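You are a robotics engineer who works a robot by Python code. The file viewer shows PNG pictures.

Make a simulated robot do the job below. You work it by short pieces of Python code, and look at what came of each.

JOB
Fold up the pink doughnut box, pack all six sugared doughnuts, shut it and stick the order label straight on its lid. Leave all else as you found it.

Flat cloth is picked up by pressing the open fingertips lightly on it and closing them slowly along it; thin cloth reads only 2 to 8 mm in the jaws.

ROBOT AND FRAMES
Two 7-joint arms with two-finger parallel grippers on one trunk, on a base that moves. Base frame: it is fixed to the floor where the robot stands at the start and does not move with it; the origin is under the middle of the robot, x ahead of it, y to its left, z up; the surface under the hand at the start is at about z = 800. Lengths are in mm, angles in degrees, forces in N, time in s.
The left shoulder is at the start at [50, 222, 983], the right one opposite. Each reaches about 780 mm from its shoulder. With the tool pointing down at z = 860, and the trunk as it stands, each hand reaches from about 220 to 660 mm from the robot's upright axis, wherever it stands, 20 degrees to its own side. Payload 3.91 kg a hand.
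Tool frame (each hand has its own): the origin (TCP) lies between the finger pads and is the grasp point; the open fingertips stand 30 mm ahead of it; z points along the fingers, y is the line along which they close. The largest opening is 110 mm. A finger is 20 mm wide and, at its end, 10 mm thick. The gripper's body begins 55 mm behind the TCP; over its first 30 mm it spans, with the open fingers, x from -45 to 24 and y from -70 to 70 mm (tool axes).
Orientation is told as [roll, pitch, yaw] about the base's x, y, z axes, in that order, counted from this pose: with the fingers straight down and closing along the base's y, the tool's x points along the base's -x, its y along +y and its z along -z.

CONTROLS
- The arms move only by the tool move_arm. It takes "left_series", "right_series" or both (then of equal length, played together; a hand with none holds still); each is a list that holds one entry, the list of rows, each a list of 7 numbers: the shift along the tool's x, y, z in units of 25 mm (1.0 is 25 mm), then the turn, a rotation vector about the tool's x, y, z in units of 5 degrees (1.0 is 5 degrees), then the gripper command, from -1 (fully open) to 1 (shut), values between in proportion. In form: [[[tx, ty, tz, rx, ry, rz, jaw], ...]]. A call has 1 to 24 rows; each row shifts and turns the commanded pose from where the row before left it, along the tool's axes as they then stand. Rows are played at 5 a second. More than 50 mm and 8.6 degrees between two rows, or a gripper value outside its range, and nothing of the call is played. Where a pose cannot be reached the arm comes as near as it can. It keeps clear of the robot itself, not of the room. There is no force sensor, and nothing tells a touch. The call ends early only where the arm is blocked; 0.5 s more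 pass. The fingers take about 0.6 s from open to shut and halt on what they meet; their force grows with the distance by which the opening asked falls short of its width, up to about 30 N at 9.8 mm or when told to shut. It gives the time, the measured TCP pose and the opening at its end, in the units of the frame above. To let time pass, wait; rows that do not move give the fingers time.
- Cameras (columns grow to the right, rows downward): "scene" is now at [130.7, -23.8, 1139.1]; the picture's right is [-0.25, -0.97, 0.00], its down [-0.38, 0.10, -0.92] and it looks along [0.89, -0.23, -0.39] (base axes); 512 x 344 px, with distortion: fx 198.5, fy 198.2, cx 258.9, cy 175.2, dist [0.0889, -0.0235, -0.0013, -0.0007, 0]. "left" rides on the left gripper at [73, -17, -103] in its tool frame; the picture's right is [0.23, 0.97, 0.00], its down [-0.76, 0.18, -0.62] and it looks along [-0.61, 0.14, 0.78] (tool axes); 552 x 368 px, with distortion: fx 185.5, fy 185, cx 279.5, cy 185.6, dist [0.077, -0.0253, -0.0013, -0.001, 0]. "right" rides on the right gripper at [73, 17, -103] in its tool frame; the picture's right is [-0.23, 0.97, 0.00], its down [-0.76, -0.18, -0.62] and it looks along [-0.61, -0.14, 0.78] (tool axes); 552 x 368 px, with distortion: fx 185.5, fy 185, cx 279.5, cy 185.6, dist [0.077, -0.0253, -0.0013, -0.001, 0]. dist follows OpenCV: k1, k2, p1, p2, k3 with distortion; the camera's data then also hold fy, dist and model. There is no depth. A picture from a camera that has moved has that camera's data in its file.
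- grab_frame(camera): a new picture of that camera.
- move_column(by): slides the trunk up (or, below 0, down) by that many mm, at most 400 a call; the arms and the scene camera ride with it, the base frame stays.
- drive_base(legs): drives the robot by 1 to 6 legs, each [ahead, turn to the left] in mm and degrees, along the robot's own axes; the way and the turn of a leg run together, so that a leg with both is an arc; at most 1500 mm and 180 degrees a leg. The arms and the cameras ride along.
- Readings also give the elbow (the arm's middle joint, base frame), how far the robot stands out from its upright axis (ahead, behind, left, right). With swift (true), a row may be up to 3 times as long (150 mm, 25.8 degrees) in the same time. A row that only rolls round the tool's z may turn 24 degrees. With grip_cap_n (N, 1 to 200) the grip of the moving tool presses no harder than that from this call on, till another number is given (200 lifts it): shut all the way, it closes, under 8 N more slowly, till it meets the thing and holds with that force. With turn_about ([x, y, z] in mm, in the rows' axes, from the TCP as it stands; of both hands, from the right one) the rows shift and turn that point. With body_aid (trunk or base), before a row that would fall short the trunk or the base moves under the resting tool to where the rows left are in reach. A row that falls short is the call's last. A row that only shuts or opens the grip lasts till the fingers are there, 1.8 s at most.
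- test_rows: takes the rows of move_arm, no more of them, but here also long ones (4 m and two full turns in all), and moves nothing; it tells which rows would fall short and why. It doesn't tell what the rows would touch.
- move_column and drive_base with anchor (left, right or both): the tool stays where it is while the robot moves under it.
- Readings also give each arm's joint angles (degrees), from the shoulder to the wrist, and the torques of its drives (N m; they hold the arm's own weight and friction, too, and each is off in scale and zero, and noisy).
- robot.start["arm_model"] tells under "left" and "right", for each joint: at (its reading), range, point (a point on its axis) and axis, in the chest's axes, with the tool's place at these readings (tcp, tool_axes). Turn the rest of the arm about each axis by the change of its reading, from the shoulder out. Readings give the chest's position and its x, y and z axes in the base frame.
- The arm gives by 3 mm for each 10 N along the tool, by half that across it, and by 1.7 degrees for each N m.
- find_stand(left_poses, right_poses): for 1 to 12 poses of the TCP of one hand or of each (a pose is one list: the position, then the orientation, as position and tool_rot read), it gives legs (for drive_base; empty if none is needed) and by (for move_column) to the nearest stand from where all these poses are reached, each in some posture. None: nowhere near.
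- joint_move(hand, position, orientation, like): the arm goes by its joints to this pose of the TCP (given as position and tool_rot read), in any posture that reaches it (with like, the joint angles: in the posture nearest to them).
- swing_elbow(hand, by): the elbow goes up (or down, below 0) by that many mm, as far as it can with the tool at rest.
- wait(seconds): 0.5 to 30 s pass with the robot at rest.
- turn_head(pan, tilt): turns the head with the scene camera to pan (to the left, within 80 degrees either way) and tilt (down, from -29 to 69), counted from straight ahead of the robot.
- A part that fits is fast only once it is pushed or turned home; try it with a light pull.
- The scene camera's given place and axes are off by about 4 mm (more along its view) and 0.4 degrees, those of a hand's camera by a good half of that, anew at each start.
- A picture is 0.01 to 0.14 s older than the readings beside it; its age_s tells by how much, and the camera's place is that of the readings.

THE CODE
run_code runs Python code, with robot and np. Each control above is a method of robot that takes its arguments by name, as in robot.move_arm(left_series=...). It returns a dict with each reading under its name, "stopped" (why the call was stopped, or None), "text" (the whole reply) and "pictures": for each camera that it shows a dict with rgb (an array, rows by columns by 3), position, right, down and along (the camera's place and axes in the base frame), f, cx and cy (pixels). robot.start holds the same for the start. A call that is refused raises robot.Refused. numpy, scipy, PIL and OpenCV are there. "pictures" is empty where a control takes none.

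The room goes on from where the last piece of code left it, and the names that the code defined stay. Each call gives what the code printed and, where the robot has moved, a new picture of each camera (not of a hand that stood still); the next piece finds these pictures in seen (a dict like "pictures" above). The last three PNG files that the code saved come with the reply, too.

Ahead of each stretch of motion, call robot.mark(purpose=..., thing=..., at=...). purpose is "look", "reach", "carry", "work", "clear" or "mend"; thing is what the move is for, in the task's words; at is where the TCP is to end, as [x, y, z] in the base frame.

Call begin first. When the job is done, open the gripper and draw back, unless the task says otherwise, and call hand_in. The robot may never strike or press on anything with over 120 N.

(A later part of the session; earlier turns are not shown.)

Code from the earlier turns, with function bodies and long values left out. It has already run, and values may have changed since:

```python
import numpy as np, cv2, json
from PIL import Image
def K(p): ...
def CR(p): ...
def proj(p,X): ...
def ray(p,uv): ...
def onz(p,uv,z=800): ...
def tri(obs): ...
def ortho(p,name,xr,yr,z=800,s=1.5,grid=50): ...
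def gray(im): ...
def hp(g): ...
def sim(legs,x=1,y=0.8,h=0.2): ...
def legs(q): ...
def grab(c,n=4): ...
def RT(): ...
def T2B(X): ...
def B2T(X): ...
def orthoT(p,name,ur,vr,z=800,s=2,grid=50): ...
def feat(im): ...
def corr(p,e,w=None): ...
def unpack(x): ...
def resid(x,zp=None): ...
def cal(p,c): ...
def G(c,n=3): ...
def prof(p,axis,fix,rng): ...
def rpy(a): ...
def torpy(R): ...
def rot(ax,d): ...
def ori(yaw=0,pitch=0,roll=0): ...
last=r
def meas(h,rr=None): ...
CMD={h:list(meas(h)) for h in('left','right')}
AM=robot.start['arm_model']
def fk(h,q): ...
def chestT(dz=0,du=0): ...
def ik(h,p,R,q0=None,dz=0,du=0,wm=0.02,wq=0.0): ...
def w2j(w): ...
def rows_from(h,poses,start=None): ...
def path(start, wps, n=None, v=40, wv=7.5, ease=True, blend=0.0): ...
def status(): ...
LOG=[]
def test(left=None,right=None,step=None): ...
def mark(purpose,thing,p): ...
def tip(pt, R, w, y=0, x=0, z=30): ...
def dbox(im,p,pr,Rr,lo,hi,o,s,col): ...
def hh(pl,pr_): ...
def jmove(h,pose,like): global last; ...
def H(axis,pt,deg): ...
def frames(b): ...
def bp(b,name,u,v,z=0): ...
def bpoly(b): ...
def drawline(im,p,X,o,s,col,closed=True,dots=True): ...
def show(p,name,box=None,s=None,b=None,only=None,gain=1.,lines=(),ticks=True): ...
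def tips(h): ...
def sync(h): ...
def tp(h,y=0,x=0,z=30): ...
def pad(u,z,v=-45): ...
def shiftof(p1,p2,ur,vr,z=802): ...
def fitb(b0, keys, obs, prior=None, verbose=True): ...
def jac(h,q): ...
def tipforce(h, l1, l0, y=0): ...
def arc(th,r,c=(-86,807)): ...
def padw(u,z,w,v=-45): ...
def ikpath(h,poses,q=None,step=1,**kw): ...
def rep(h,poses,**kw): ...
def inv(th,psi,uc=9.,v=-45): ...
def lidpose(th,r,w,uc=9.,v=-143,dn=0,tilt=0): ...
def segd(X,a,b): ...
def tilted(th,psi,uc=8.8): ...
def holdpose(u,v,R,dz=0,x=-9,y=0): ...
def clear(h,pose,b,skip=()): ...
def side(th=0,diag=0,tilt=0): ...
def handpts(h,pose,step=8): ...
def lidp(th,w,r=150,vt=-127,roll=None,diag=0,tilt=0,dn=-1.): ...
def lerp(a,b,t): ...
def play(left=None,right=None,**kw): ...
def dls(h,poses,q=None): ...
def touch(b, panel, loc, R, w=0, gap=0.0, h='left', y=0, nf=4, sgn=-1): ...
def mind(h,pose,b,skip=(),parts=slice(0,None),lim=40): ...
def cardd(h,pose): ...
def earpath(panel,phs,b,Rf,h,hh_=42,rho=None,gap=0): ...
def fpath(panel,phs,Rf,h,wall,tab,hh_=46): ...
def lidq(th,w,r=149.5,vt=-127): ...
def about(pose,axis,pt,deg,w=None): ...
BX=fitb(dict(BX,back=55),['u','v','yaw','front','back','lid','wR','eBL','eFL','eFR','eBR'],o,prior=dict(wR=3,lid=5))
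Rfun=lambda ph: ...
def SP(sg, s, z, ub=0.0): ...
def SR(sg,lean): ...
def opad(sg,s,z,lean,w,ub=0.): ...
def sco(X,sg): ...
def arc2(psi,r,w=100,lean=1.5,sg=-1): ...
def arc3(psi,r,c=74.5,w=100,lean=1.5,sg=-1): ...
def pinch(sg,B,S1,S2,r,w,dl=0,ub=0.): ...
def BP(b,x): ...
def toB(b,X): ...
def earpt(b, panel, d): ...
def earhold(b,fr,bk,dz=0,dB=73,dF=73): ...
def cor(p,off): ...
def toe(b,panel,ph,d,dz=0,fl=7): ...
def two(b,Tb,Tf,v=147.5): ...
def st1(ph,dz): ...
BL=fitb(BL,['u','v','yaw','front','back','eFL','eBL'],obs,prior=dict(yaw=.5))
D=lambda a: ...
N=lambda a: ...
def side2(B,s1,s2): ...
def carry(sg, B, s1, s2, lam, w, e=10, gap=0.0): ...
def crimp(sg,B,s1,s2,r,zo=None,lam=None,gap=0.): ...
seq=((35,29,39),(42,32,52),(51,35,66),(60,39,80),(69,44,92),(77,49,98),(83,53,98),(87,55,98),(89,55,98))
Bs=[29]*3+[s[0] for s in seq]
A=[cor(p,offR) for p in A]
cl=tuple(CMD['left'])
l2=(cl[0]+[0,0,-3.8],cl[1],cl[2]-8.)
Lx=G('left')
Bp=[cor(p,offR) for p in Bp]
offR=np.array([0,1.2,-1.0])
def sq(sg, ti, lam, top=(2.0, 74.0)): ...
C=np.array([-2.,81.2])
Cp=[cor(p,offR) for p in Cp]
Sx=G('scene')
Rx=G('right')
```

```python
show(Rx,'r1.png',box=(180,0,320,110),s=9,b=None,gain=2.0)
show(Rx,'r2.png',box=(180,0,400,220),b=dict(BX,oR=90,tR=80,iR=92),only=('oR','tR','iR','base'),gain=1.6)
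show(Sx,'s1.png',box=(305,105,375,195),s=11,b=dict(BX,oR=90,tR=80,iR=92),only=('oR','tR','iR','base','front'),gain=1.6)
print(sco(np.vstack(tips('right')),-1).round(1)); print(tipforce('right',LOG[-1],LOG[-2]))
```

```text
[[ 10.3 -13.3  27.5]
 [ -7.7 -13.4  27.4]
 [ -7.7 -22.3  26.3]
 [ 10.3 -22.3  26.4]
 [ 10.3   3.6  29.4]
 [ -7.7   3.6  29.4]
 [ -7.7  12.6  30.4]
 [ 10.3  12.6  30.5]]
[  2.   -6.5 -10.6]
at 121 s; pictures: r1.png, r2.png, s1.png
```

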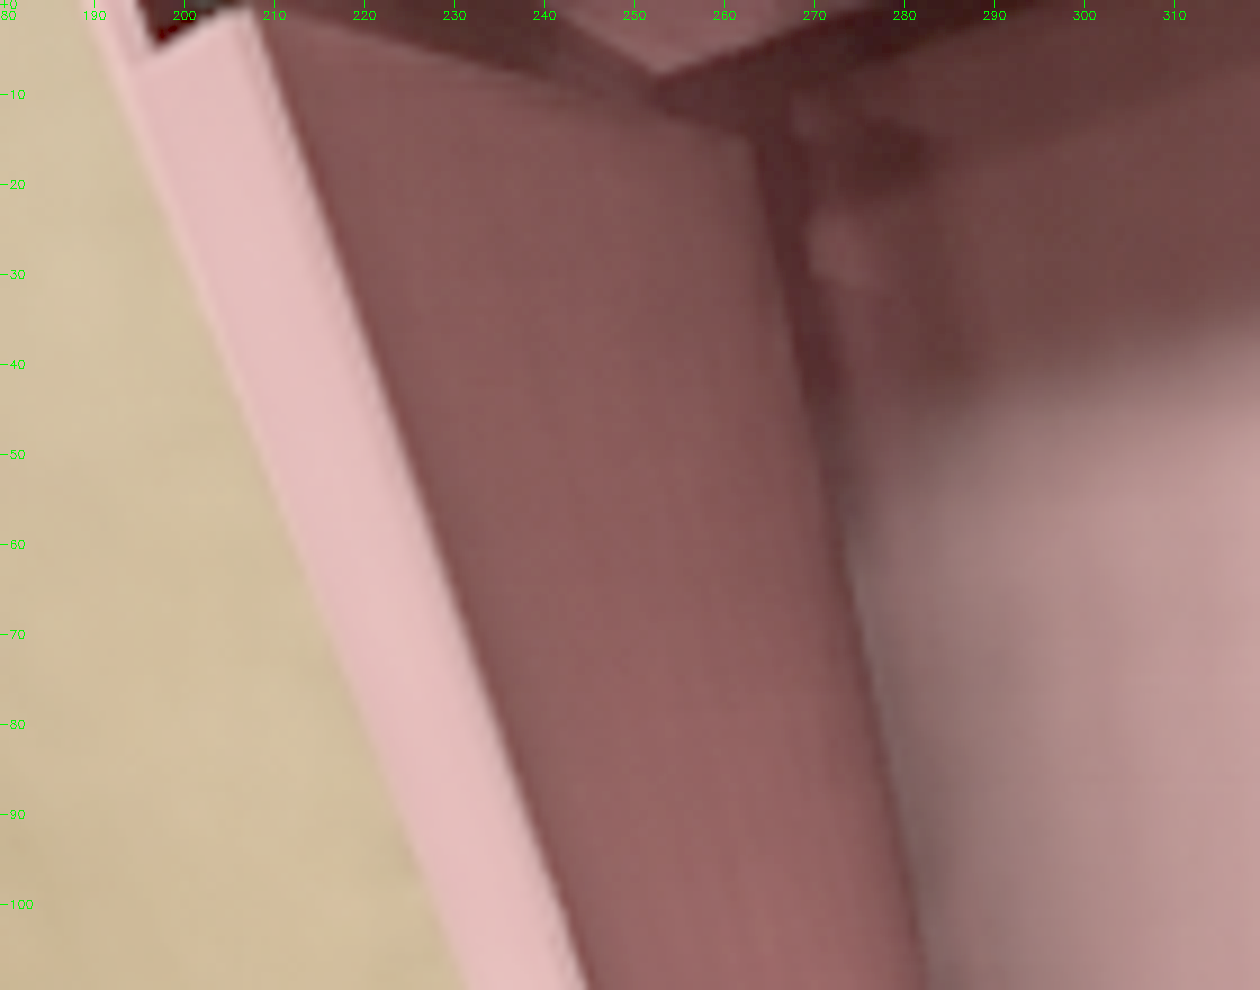

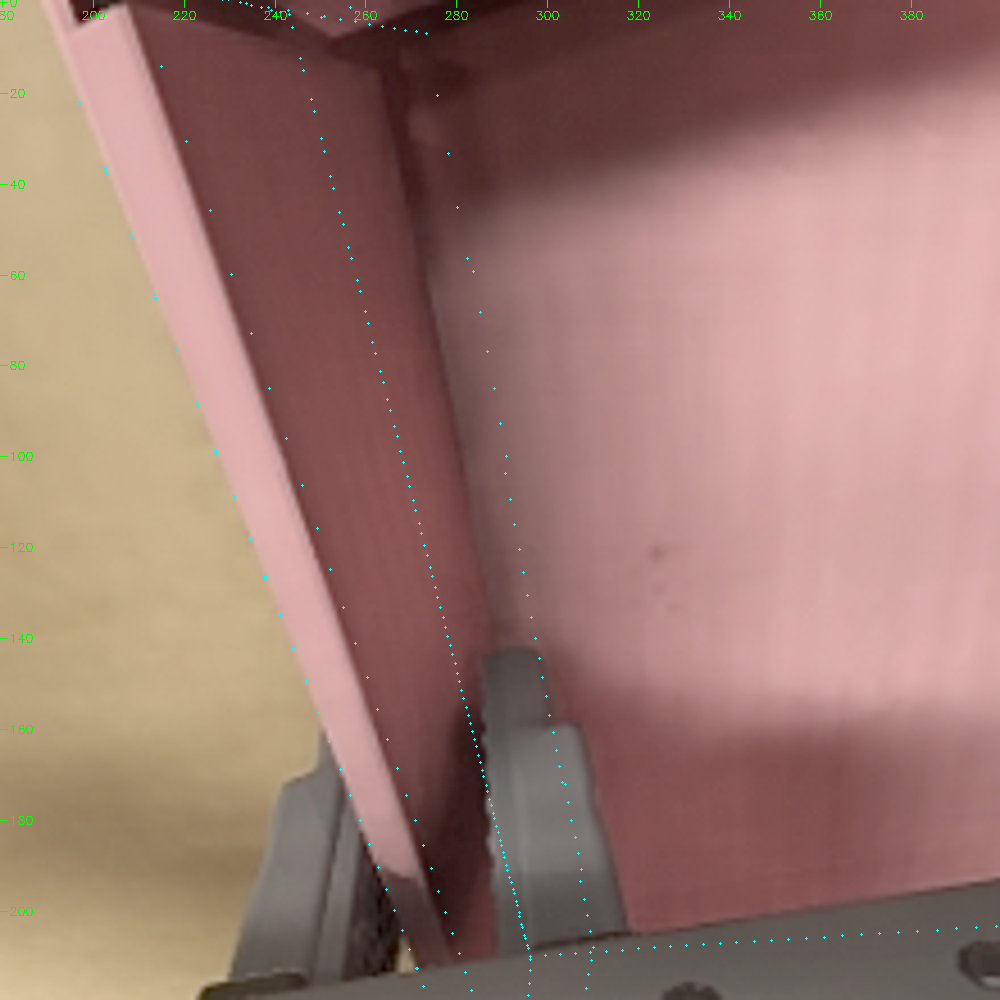

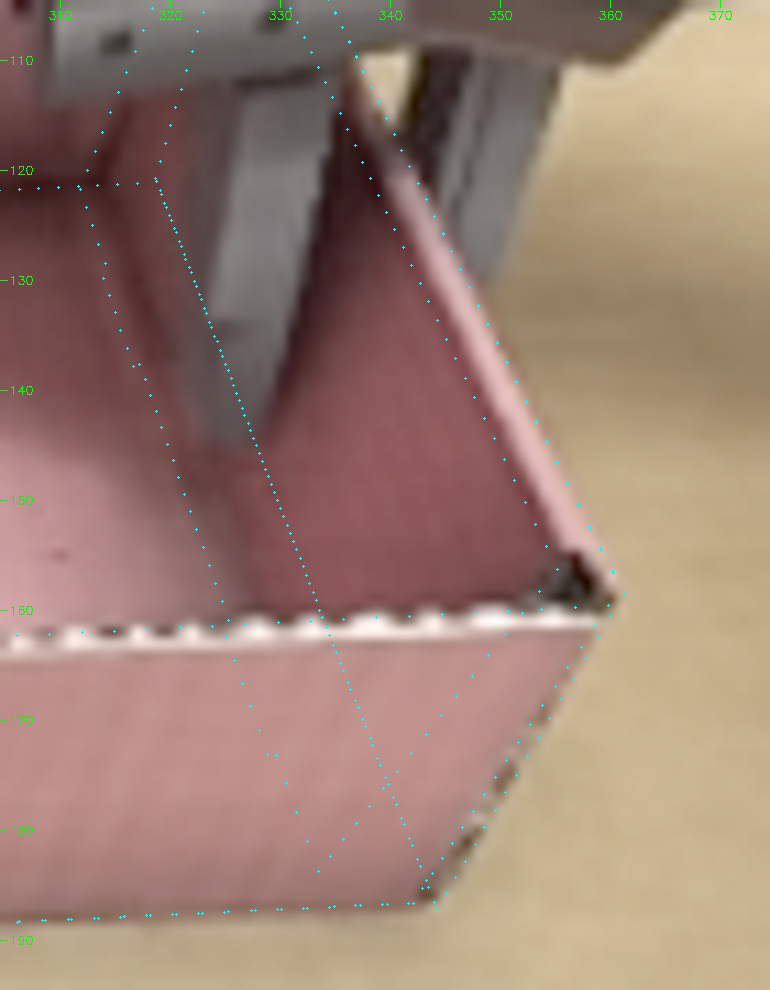

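```python
def sline(pic,pix,sg,z):
    # s of a line along u at height z that is seen at this pixel
    return sco(B2T(onz(pic,[pix],800+z)[0]),sg)[0].round(1)
for nm,pix,zs in(('bottom',(263,15.5),(3,6,9)),('bottom',(273,60),(3,6,9)),('bottom',(281,100),(3,6,9)),('P2',(209,1),(75,78,81)),('P2',(244.5,109),(75,78,81)),('P2',(272,190),(75,78,81)),('P1',(231,109),(75,)),('P1',(261,190),(75,)),('P1',(190,3),(75,)),('P1end',(195,7),(75,))):
    print(nm,pix,[sline(Rx,pix,-1,z) for z in zs])
for nm,pix,zs in(('bottom',(327.3,158),(3,6,9)),('bottom',(313.5,121),(3,6,9)),('P2',(355,155),(75,78,81)),('P1',(360.5,159),(75,))):
    print('scene',nm,pix,[sline(Sx,pix,-1,z) for z in zs])
```

```text
bottom (263, 15.5) [array([-84.6, -10.3,   3. ]), array([-84.4, -10.8,   6. ]), array([-84.2, -11.3,   9. ])]
bottom (273, 60) [array([-62.2, -10.7,   3. ]), array([-62.5, -11.2,   6. ]), array([-62.8, -11.7,   9. ])]
bottom (281, 100) [array([-36.5, -10.4,   3. ]), array([-37.3, -10.9,   6. ]), array([-38.1, -11.5,   9. ])]
P2 (209, 1) [array([-87.8,  -7. ,  75. ]), array([-87.4,  -8.1,  78. ]), array([-86.9,  -9.3,  81. ])]
P2 (244.5, 109) [array([-54.7,  -6.5,  75. ]), array([-55.5,  -7.6,  78. ]), array([-56.2,  -8.7,  81. ])]
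P2 (272, 190) [array([-6.6, -6.3, 75. ]), array([-9.2, -7.4, 78. ]), array([-11.7,  -8.6,  81. ])]
P1 (231, 109) [array([-55.8,  -0.4,  75. ])]
P1 (261, 190) [array([-7.5,  0.5, 75. ])]
P1 (190, 3) [array([-88.8,  -0.6,  75. ])]
P1end (195, 7) [array([-87.6,  -1.8,  75. ])]
scene bottom (327.3, 158) [array([-24.2, -11.1,   3. ]), array([-26.9, -12.6,   6. ]), array([-29.6, -14.1,   9. ])]
scene bottom (313.5, 121) [array([ 91. , -12.4,   3. ]), array([ 87.1, -13.9,   6. ]), array([ 83.2, -15.4,   9. ])]
scene P2 (355, 155) [array([-85.9,  -6.9,  75. ]), array([-88.6,  -8.9,  78. ]), array([-91.4, -11. ,  81. ])]
scene P1 (360.5, 159) [array([-94.2,  -2. ,  75. ])]
at 121 s; pictures: none, as the robot has not moved
```

```python
c=tuple(CMD['right']); inw=rot('z',BX['yaw'])@np.array([0,1.,0])
P_=[(c[0]+inw*.7,c[1],11.5),(c[0]+inw*1.5+[0,0,-2],c[1],8.),(c[0]+inw*1.5+[0,0,-5],c[1],8.),(c[0]+inw*1.5+[0,0,-7],c[1],8.)]
mark('work','right inner wall of the box, pressed home so its tabs drop into the slots',P_[-1][0])
play(right=P_); print([l for l in last['text'].split('\n') if not l.startswith(('left_','right_','chest','head','robot x','stands','trunk','right joints'))],[k for k in last.keys()])
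Sx=G('scene'); Rx=G('right')
show(Sx,'s.png',box=(280,60,400,200),b=None,gain=1.6); show(Rx,'r.png',box=(180,0,400,220),b=None,gain=1.8)
print(sco(np.vstack(tips('right')),-1).round(1)[[0,4]]); print(tipforce('right',LOG[-1],LOG[-2]))
```

```text
left p [-66.4 148.1 902.8] rpy [-0.3  0.1 94. ] w 72.7 | meas-cmd [0.8 0.2 6.2] [-0.1 -0.3  0. ] q [ 130   38 -117  111  -62   80  -24] elb [-217.  391. 1134.]
right p [ -49.1 -134.6  854. ] rpy [-6.4 -0.4  3.8] w 13.2 | meas-cmd [0.6 3.  8.2] [ 1.6 -0.3 -0.1] q [ 111   35 -104  109  -77   89 -112] elb [-159. -380. 1070.]
t 122.7 chest [-456.   -7.  982.] stopped None
['time_s: 122.7'] ['stopped', 'text', 'time_s', 'left_position', 'left_tool_rot', 'left_width', 'left_joint angles', 'left_joint torques', 'left_elbow', 'right_position', 'right_tool_rot', 'right_width', 'right_joint angles', 'right_joint torques', 'right_elbow', "right joints allow a turn about the tool's z of", 'trunk travel left (down, up)', 'robot x, y, heading', 'stands out', 'chest position', 'chest axes', 'head pan, tilt', 'pictures']
[[10.  -9.7 23.5]
 [ 9.9  3.4 25. ]]
[ 1.3  7.  -9.3]
at 123 s; pictures: scene, s.png, r.png
```

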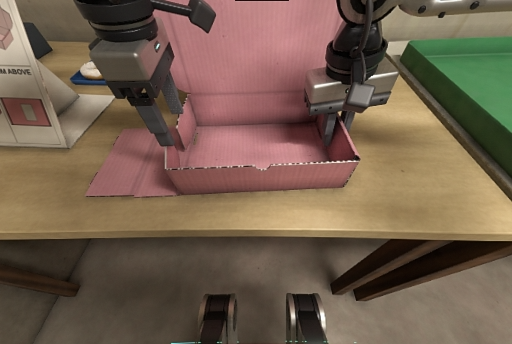

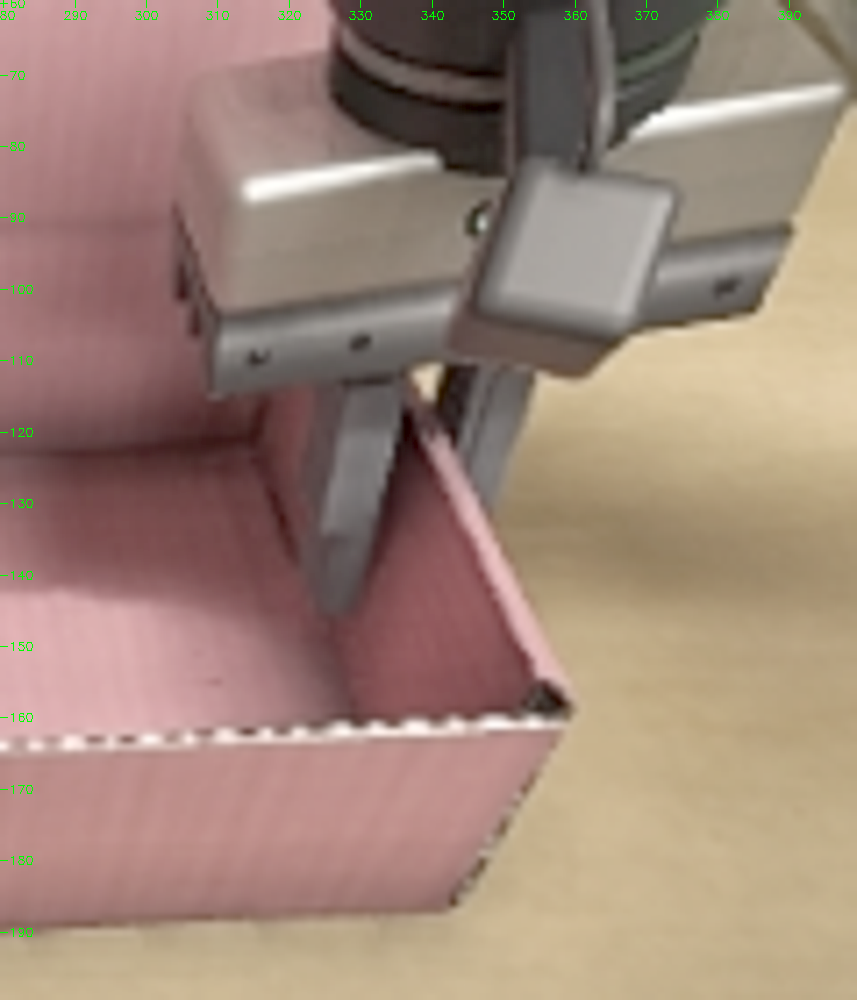

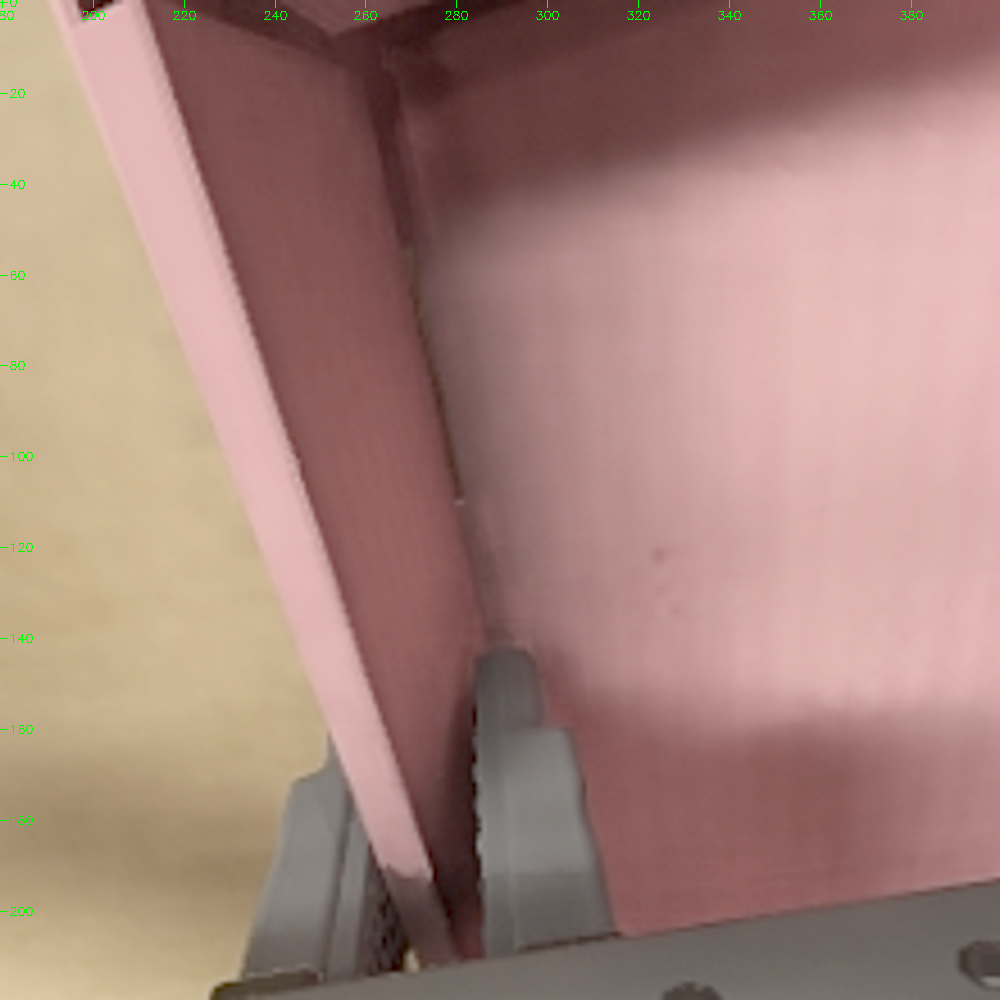

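```python
Sx=G('scene',8); Rx=G('right',6)
ims=[]
for s1 in(None,50,90):
    show(Sx,'t.png',box=(338,140,372,175),s=13,b=None if s1 is None else dict(BX,oR=91,tR=s1,iR=179-s1,v=0.5),only=('oR','tR','iR','front'),gain=1.5); ims.append(np.array(Image.open('t.png')))
Image.fromarray(np.hstack(ims)).save('s1.png')
show(Rx,'r1.png',box=(185,0,305,125),s=8,b=None,gain=2.0)
for nm,pix,zs in(('bottom',(260,14.5),(3,6,9)),('P2',(211.5,1),(75,78,81)),('P2',(274,190),(75,78,81)),('P1',(262,190),(75,)),('slot end',(281.5,110),(2,)),('slot st',(270.5,54),(2,))):
    print(nm,pix,[sline(Rx,pix,-1,z) for z in zs])
```

```text
bottom (260, 14.5) [array([-85. ,  -9.3,   3. ]), array([-84.8,  -9.8,   6. ]), array([-84.7, -10.3,   9. ])]
P2 (211.5, 1) [array([-87.2,  -7.7,  75. ]), array([-86.8,  -8.8,  78. ]), array([-86.4,  -9.8,  81. ])]
P2 (274, 190) [array([-6.5, -7.3, 75. ]), array([-9. , -8.4, 78. ]), array([-11.5,  -9.5,  81. ])]
P1 (262, 190) [array([-7.5, -0. , 75. ])]
slot end (281.5, 110) [array([-28.6,  -9.6,   2. ])]
slot st (270.5, 54) [array([-65.4, -10.3,   2. ])]
at 123 s; pictures: t.png, s1.png, r1.png
```

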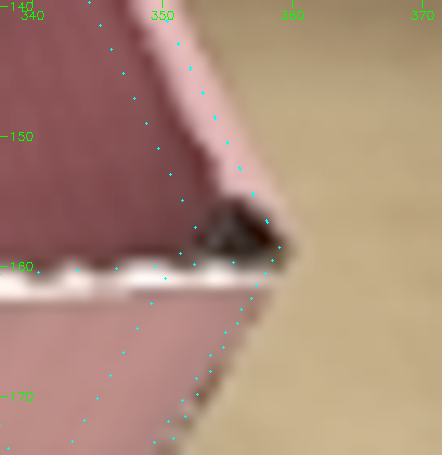

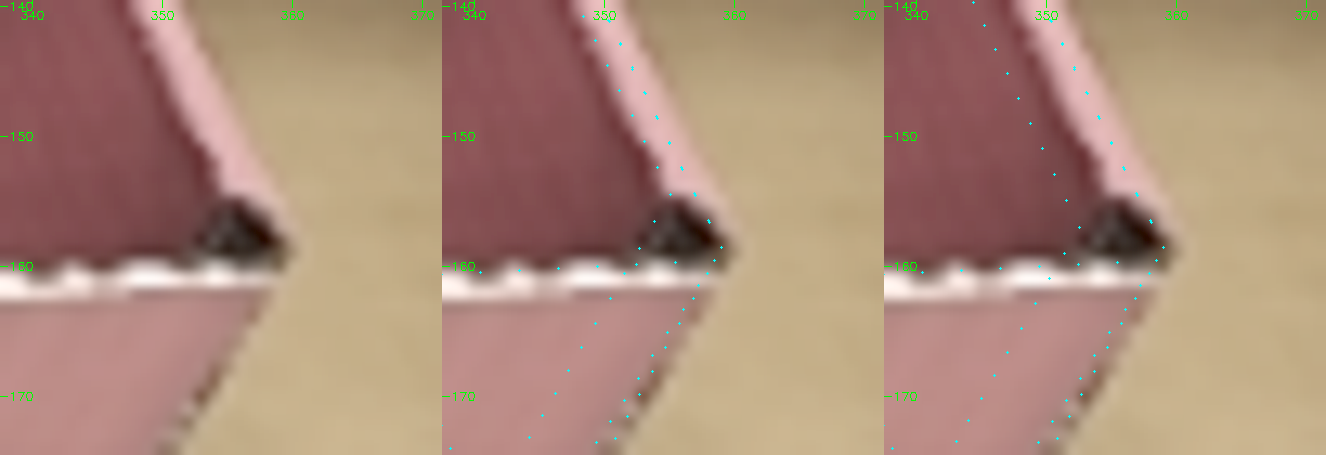

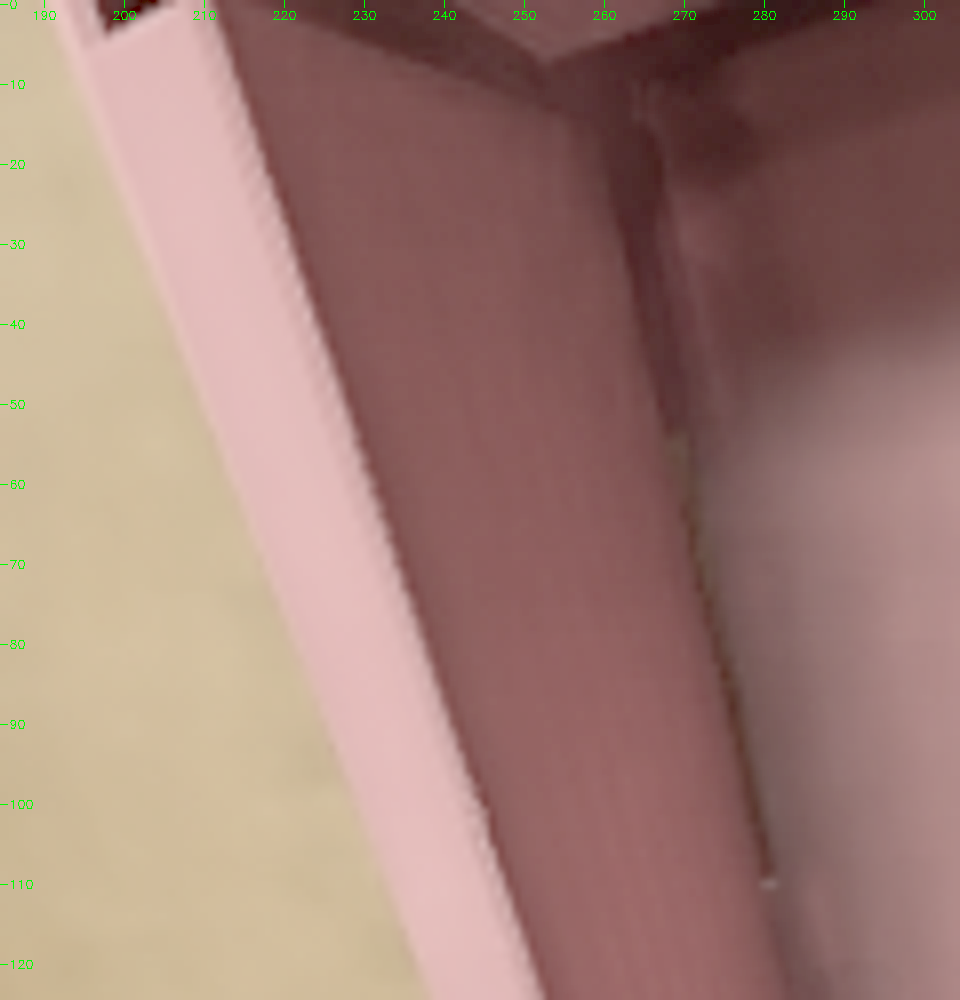

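```python
p,R,w=meas('right'); cam=(B2T(Rx['position'])-p)@R
for pix in((250,214),(275,210),(330,202)):
    d=(RT().T@ray(Rx,[pix])[0])@R
    print([ (cam+d*(x-cam[0])/d[0]).round(1) for x in(24,27)])
c=tuple(CMD['right']); toe0=c[0]+c[1]@[0,0,30]; print('toe cmd',sco(toe0,-1).round(1),'toe meas',sco(p+R@[0,0,30],-1).round(1))
ya=c[1][:,1]
def pit(a,z,dv=0): 
    q=about(c,ya,toe0,-a); return (q[0]+[0,0,z-(toe0[2]-800)]+inw*dv,q[1],8.)
t=pit(32,22); print(torpy(t[1]).round(1),sco(t[0]+t[1]@[24,0,-55],-1).round(1))
PP=[pit(a,z) for a,z in((3,17),(9,20),(16,22),(23,22),(29,22),(32,20))]
print([(q.round(),pt[3].round()) for q,pt in dls('right',PP)][-1]); print(AM['right']['range'])
print(mind('right',PP[-1],dict(BX,oR=90,tR=50,iR=130),parts=slice(4,None),lim=30),hh(tuple(CMD['left']),PP[-1]))
test(right=PP+[pit(32,5)]);
```

```text
[array([ 24. ,  -6.5, -54.5]), array([ 27. ,  -5.1, -57.5])]
[array([ 24. ,   3.9, -54.6]), array([ 27. ,   4.7, -57.5])]
[array([ 24. ,  25.5, -55. ]), array([ 27. ,  25. , -57.9])]
toe cmd [[-0.1  0.6 16. ]] toe meas [[ 1.  -3.2 24.2]]
[ -9.4 -31.7   8.9] [[-65.5  -7.6  80.8]]
(array([ 115.,   40., -110.,  135., -111.,   82.,  -88.]), array([-181., -402., 1079.]))
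[[-66.0, 170.0], [-23.0, 147.0], [-147.0, 147.0], [2.0, 144.0], [-164.0, 164.0], [-115.0, 115.0], [-172.0, 172.0]]
{'front': 20, 'eFR': 6, 'oR': 4, 'tR': 3, 'iR': 3} 130.4111806932201
every row is in reach
at 123 s; pictures: scene
```

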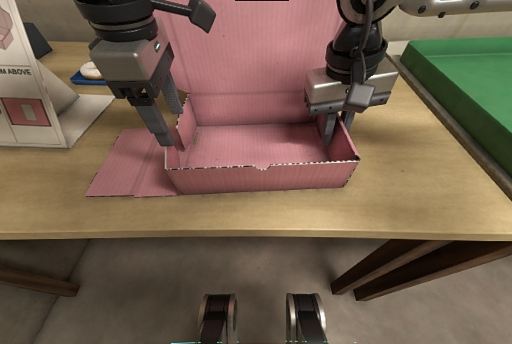

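```python
PP=[pit(a,z,dv) for a,z,dv in((3,18,.3),(9,21,1),(16,22,1),(23,22,1),(29,21,1),(32,18,.7),(32,13,.2),(32,8,-.3),(32,4,-.8),(32,2,-1))]
mark('work','top of the right side wall, pressed down so its tabs click in',PP[-1][0]+[0,0,12])
play(right=PP)
def extra(): print([l for l in last['text'].split('\n') if not l.startswith(('left_','right_','chest','head','robot x','stands','trunk','right joints','left joints'))])
extra()
Sx=G('scene'); Rx=G('right')
show(Sx,'s.png',box=(280,60,420,210),b=None,gain=1.6); show(Rx,'r.png',b=None,gain=1.6)
p,R,w=meas('right'); print(sco(np.vstack(tips('right')),-1).round(1)[[0,1,4,5]],sco(p+R@[24,0,-54.6],-1).round(1))
```

```text
left p [-66.6 147.8 902.7] rpy [-0.3  0.3 94.1] w 73.5 | meas-cmd [ 0.6 -0.1  6.1] [-0.3 -0.3  0.1] q [ 130   38 -117  111  -62   79  -24] elb [-214.  390. 1133.]
right p [ -64.2 -136.1  842.3] rpy [ -7.1 -32.7   7.7] w 13.3 | meas-cmd [ 1.2  4.3 15.1] [ 2.1 -0.8  0. ] q [ 114   41 -110  136 -114   81  -87] elb [-179. -407. 1077.]
t 125.0 chest [-457.   -5.  984.] stopped None
['time_s: 125.0']
[[  9.4 -10.6  21.4]
 [ -5.7  -9.6  11.7]
 [  9.4   2.7  22.8]
 [ -5.7   3.7  13.1]] [[-64.2  -9.6  74.9]]
at 126 s; pictures: scene, right, s.png, r.png
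```

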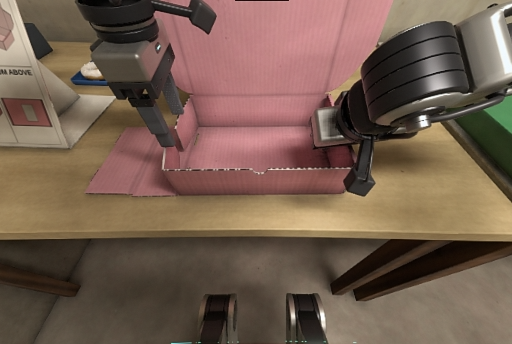

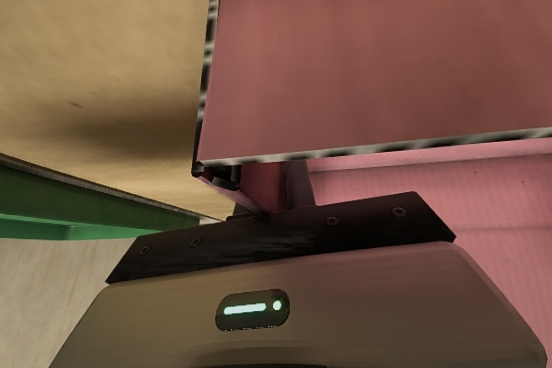

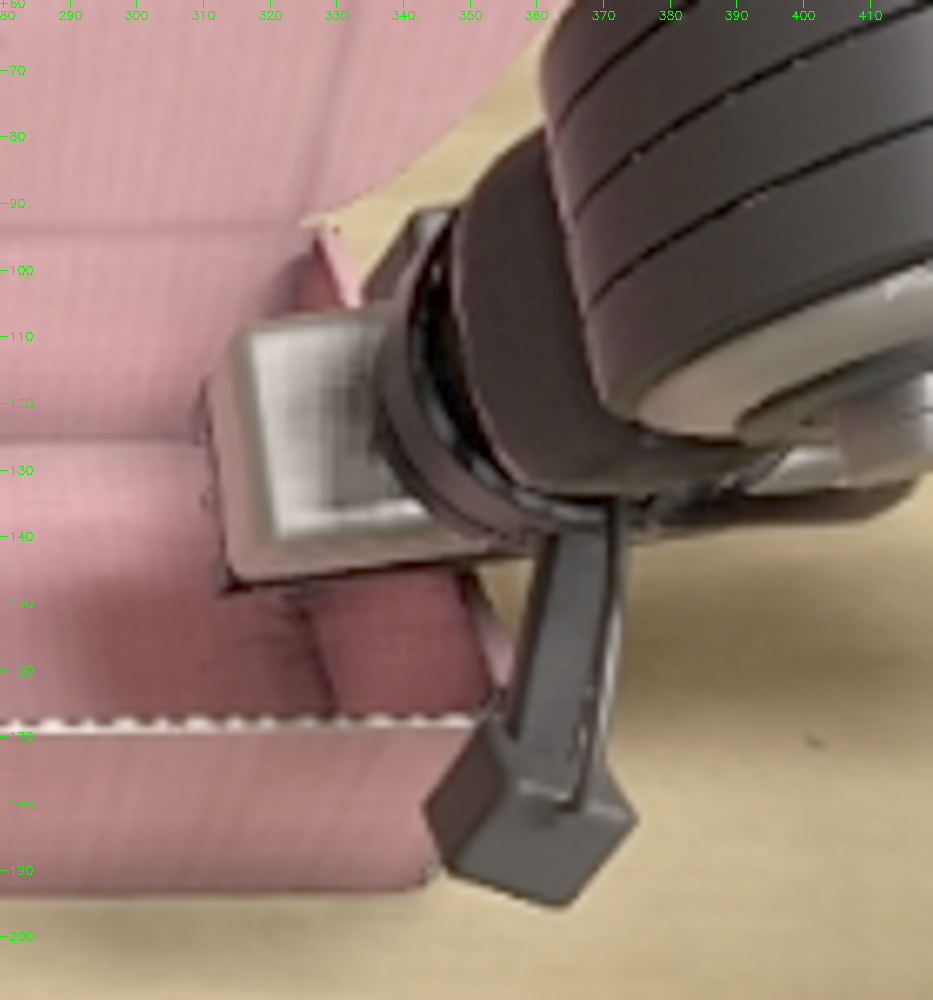

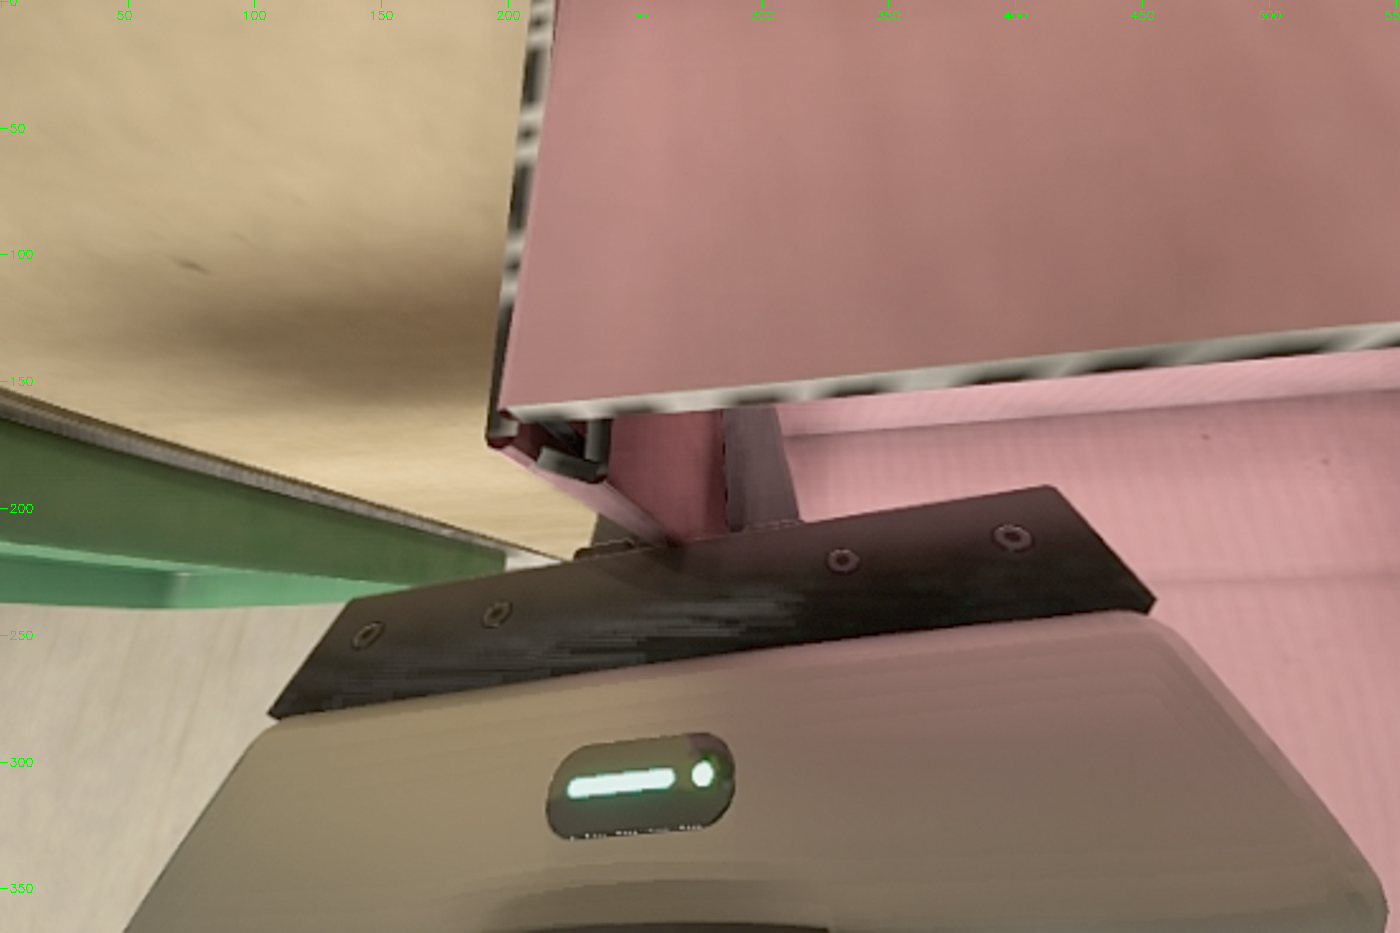

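```python
show(Rx,'r1.png',box=(180,140,300,225),s=11,b=None,gain=2.0)
show(Sx,'s1.png',box=(100,0,460,220),b=dict(BX,u=-62.5,v=1.5,yaw=2.4,tR=75,iR=105,oR=91),gain=1.3)
print(last['text'])
```

```text
time_s: 125.0
left_position: [513.0, -379.5, 902.7]
left_tool_rot: [-0.3, 0.3, 85.9]
left_width: 73.5
left_joint angles: [129.7, 38.3, -117.2, 110.9, -61.6, 79.3, -24.3]
left_joint torques: [6.07, -1.6, 2.31, -0.36, 0.25, 0.23, -0.02]
left_elbow: [401.7, -119.0, 1133.0]
right_position: [474.9, -660.8, 842.3]
right_tool_rot: [-7.1, -32.7, -0.5]
right_width: 13.3
right_joint angles: [114.0, 41.1, -110.2, 136.1, -113.5, 80.7, -86.9]
right_joint torques: [-4.6, -3.91, -7.27, 1.58, 2.69, -0.77, -0.27]
right_elbow: [322.9, -913.1, 1077.3]
right joints allow a turn about the tool's z of: [280.0, -100.0]
trunk travel left (down, up): [-225.0, 257.0]
robot x, y, heading: [108.0, -477.2, -7.4]
stands out: [447.0, 293.0, 462.0, 470.0]
chest position: [105.0, -475.0, 984.5]
chest axes: [[0.992, -0.1263, 0.0026], [0.1263, 0.992, -0.0001], [-0.0026, 0.0005, 1.0]]
head pan, tilt: [-0.1, 51.9]
at 126 s; pictures: r1.png, s1.png
```

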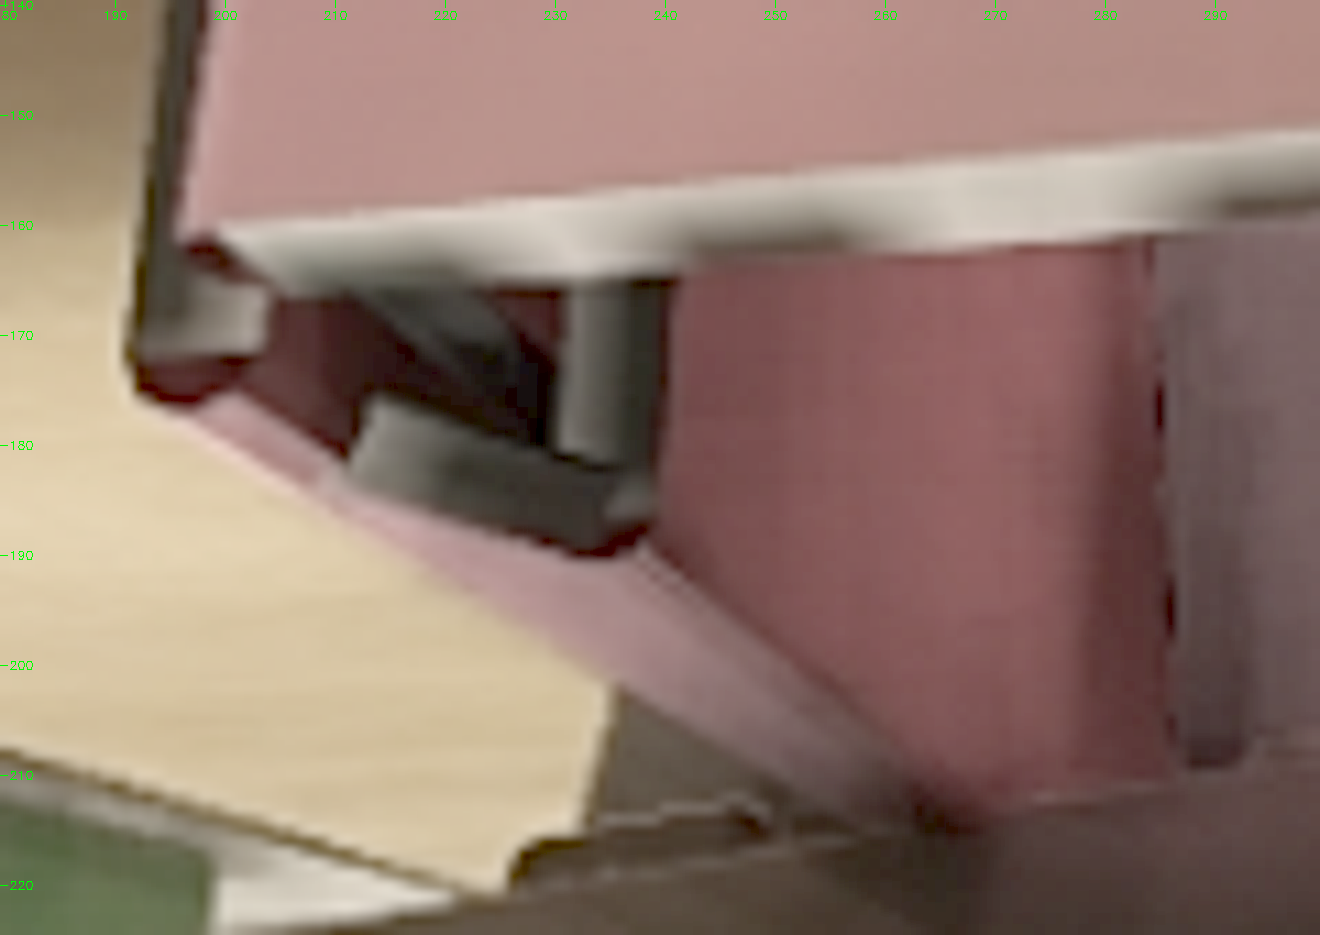

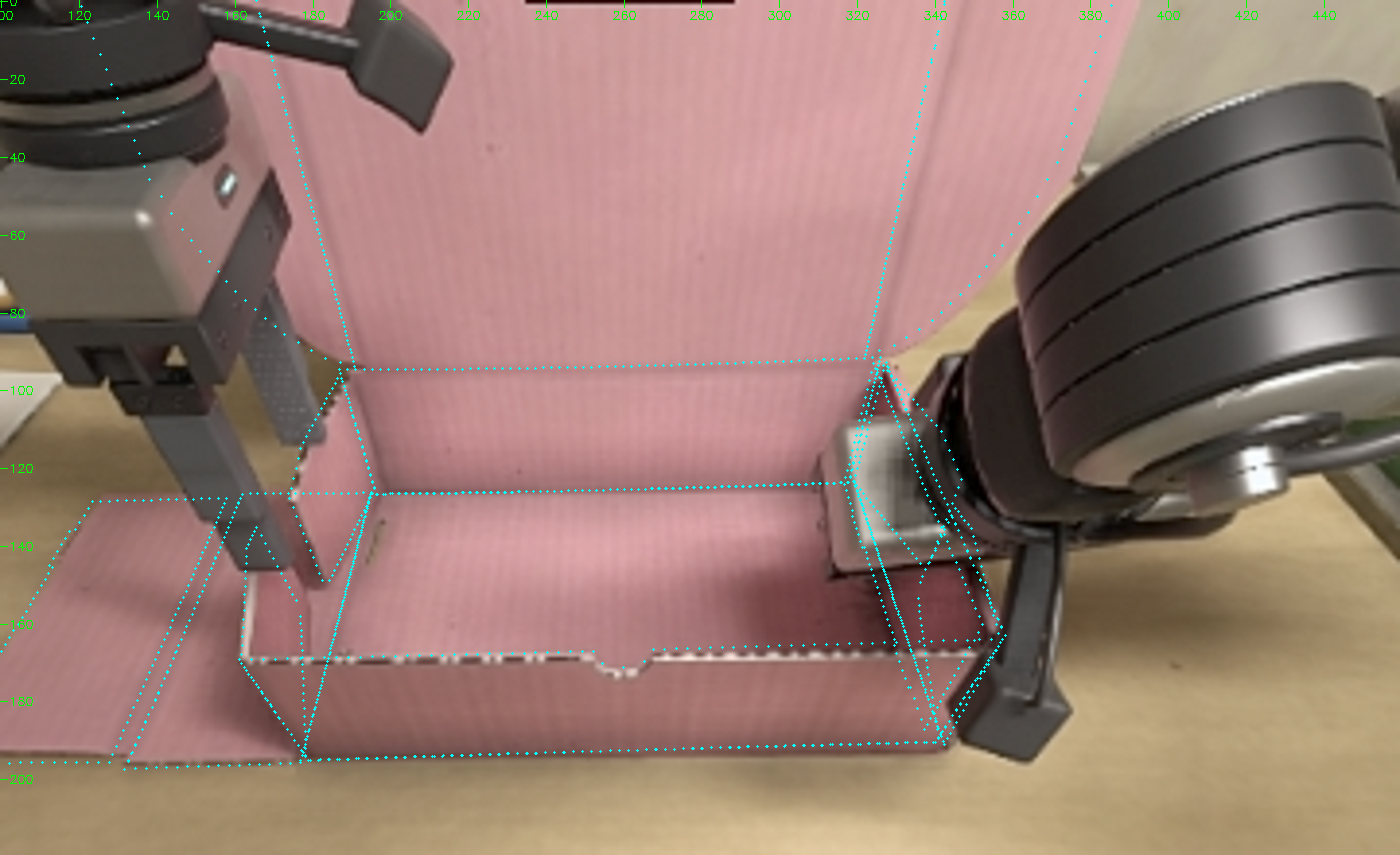

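```python
q=pit(32,2,-1); PP=[(q[0],q[1],3.),(q[0],q[1],3.),(pit(32,-1,-1.2)[0],q[1],3.),(pit(32,-3,-1.4)[0],q[1],3.)]
play(right=PP); extra()
Sx=G('scene'); Rx=G('right')
show(Rx,'r1.png',box=(180,140,300,225),s=11,b=None,gain=2.0)
p,R,w=meas('right'); print(sco(np.vstack(tips('right')),-1).round(1)[[0,1,4,5]],sco(p+R@[24,0,-54.6],-1).round(1))
```

```text
left p [-66.6 147.9 902.6] rpy [-0.3  0.3 94.1] w 73.2 | meas-cmd [ 0.6 -0.   6. ] [-0.3 -0.3  0.1] q [ 130   38 -117  111  -62   79  -24] elb [-214.  390. 1133.]
right p [ -64.5 -136.7  843.3] rpy [ -5.9 -32.8   6.7] w 12.3 | meas-cmd [ 0.9  4.  21.1] [ 3.1 -0.7 -0.3] q [ 114   42 -110  136 -114   80  -86] elb [-178. -408. 1074.]
t 126.7 chest [-457.   -5.  984.] stopped None
['time_s: 126.7']
[[ 9.1 -9.7 22.6]
 [-6.  -8.9 12.8]
 [ 9.   2.6 23.6]
 [-6.1  3.3 13.9]] [[-64.6  -8.7  76. ]]
at 127 s; pictures: scene, r1.png
```

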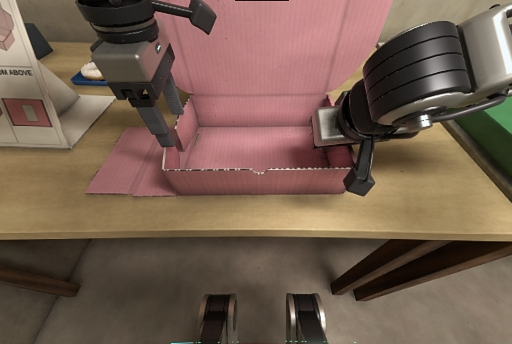

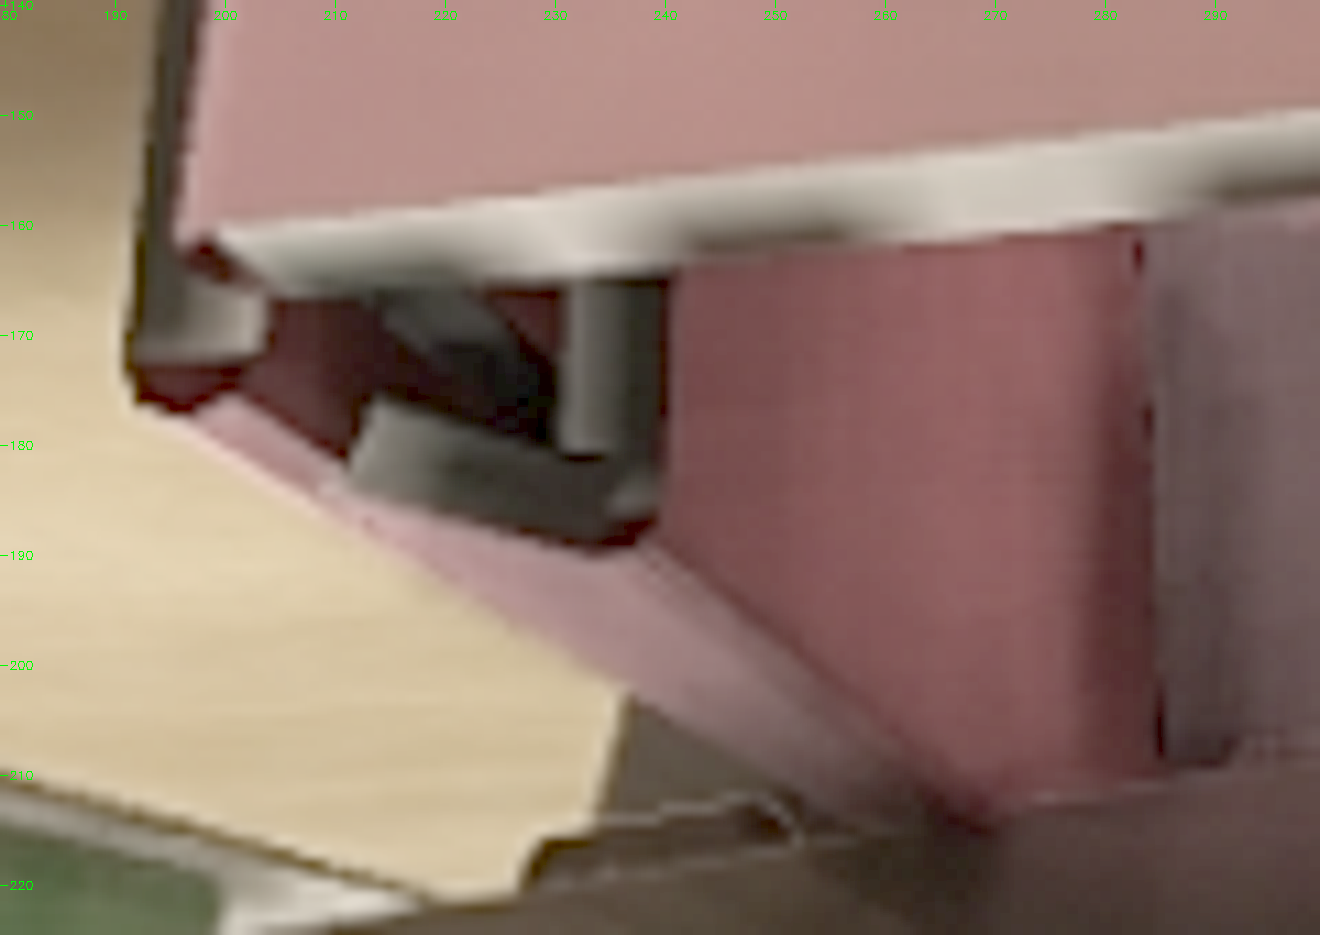

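```python
show(Rx,'r2.png',box=(170,0,330,225),s=4.5,b=None,gain=1.8)
show(Rx,'r3.png',box=(280,120,552,260),s=5,b=None,gain=1.5)
print(tipforce('right',LOG[-1],LOG[-2]))
```

```text
[ 1.4  1.8 -8.5]
at 127 s; pictures: r2.png, r3.png
```

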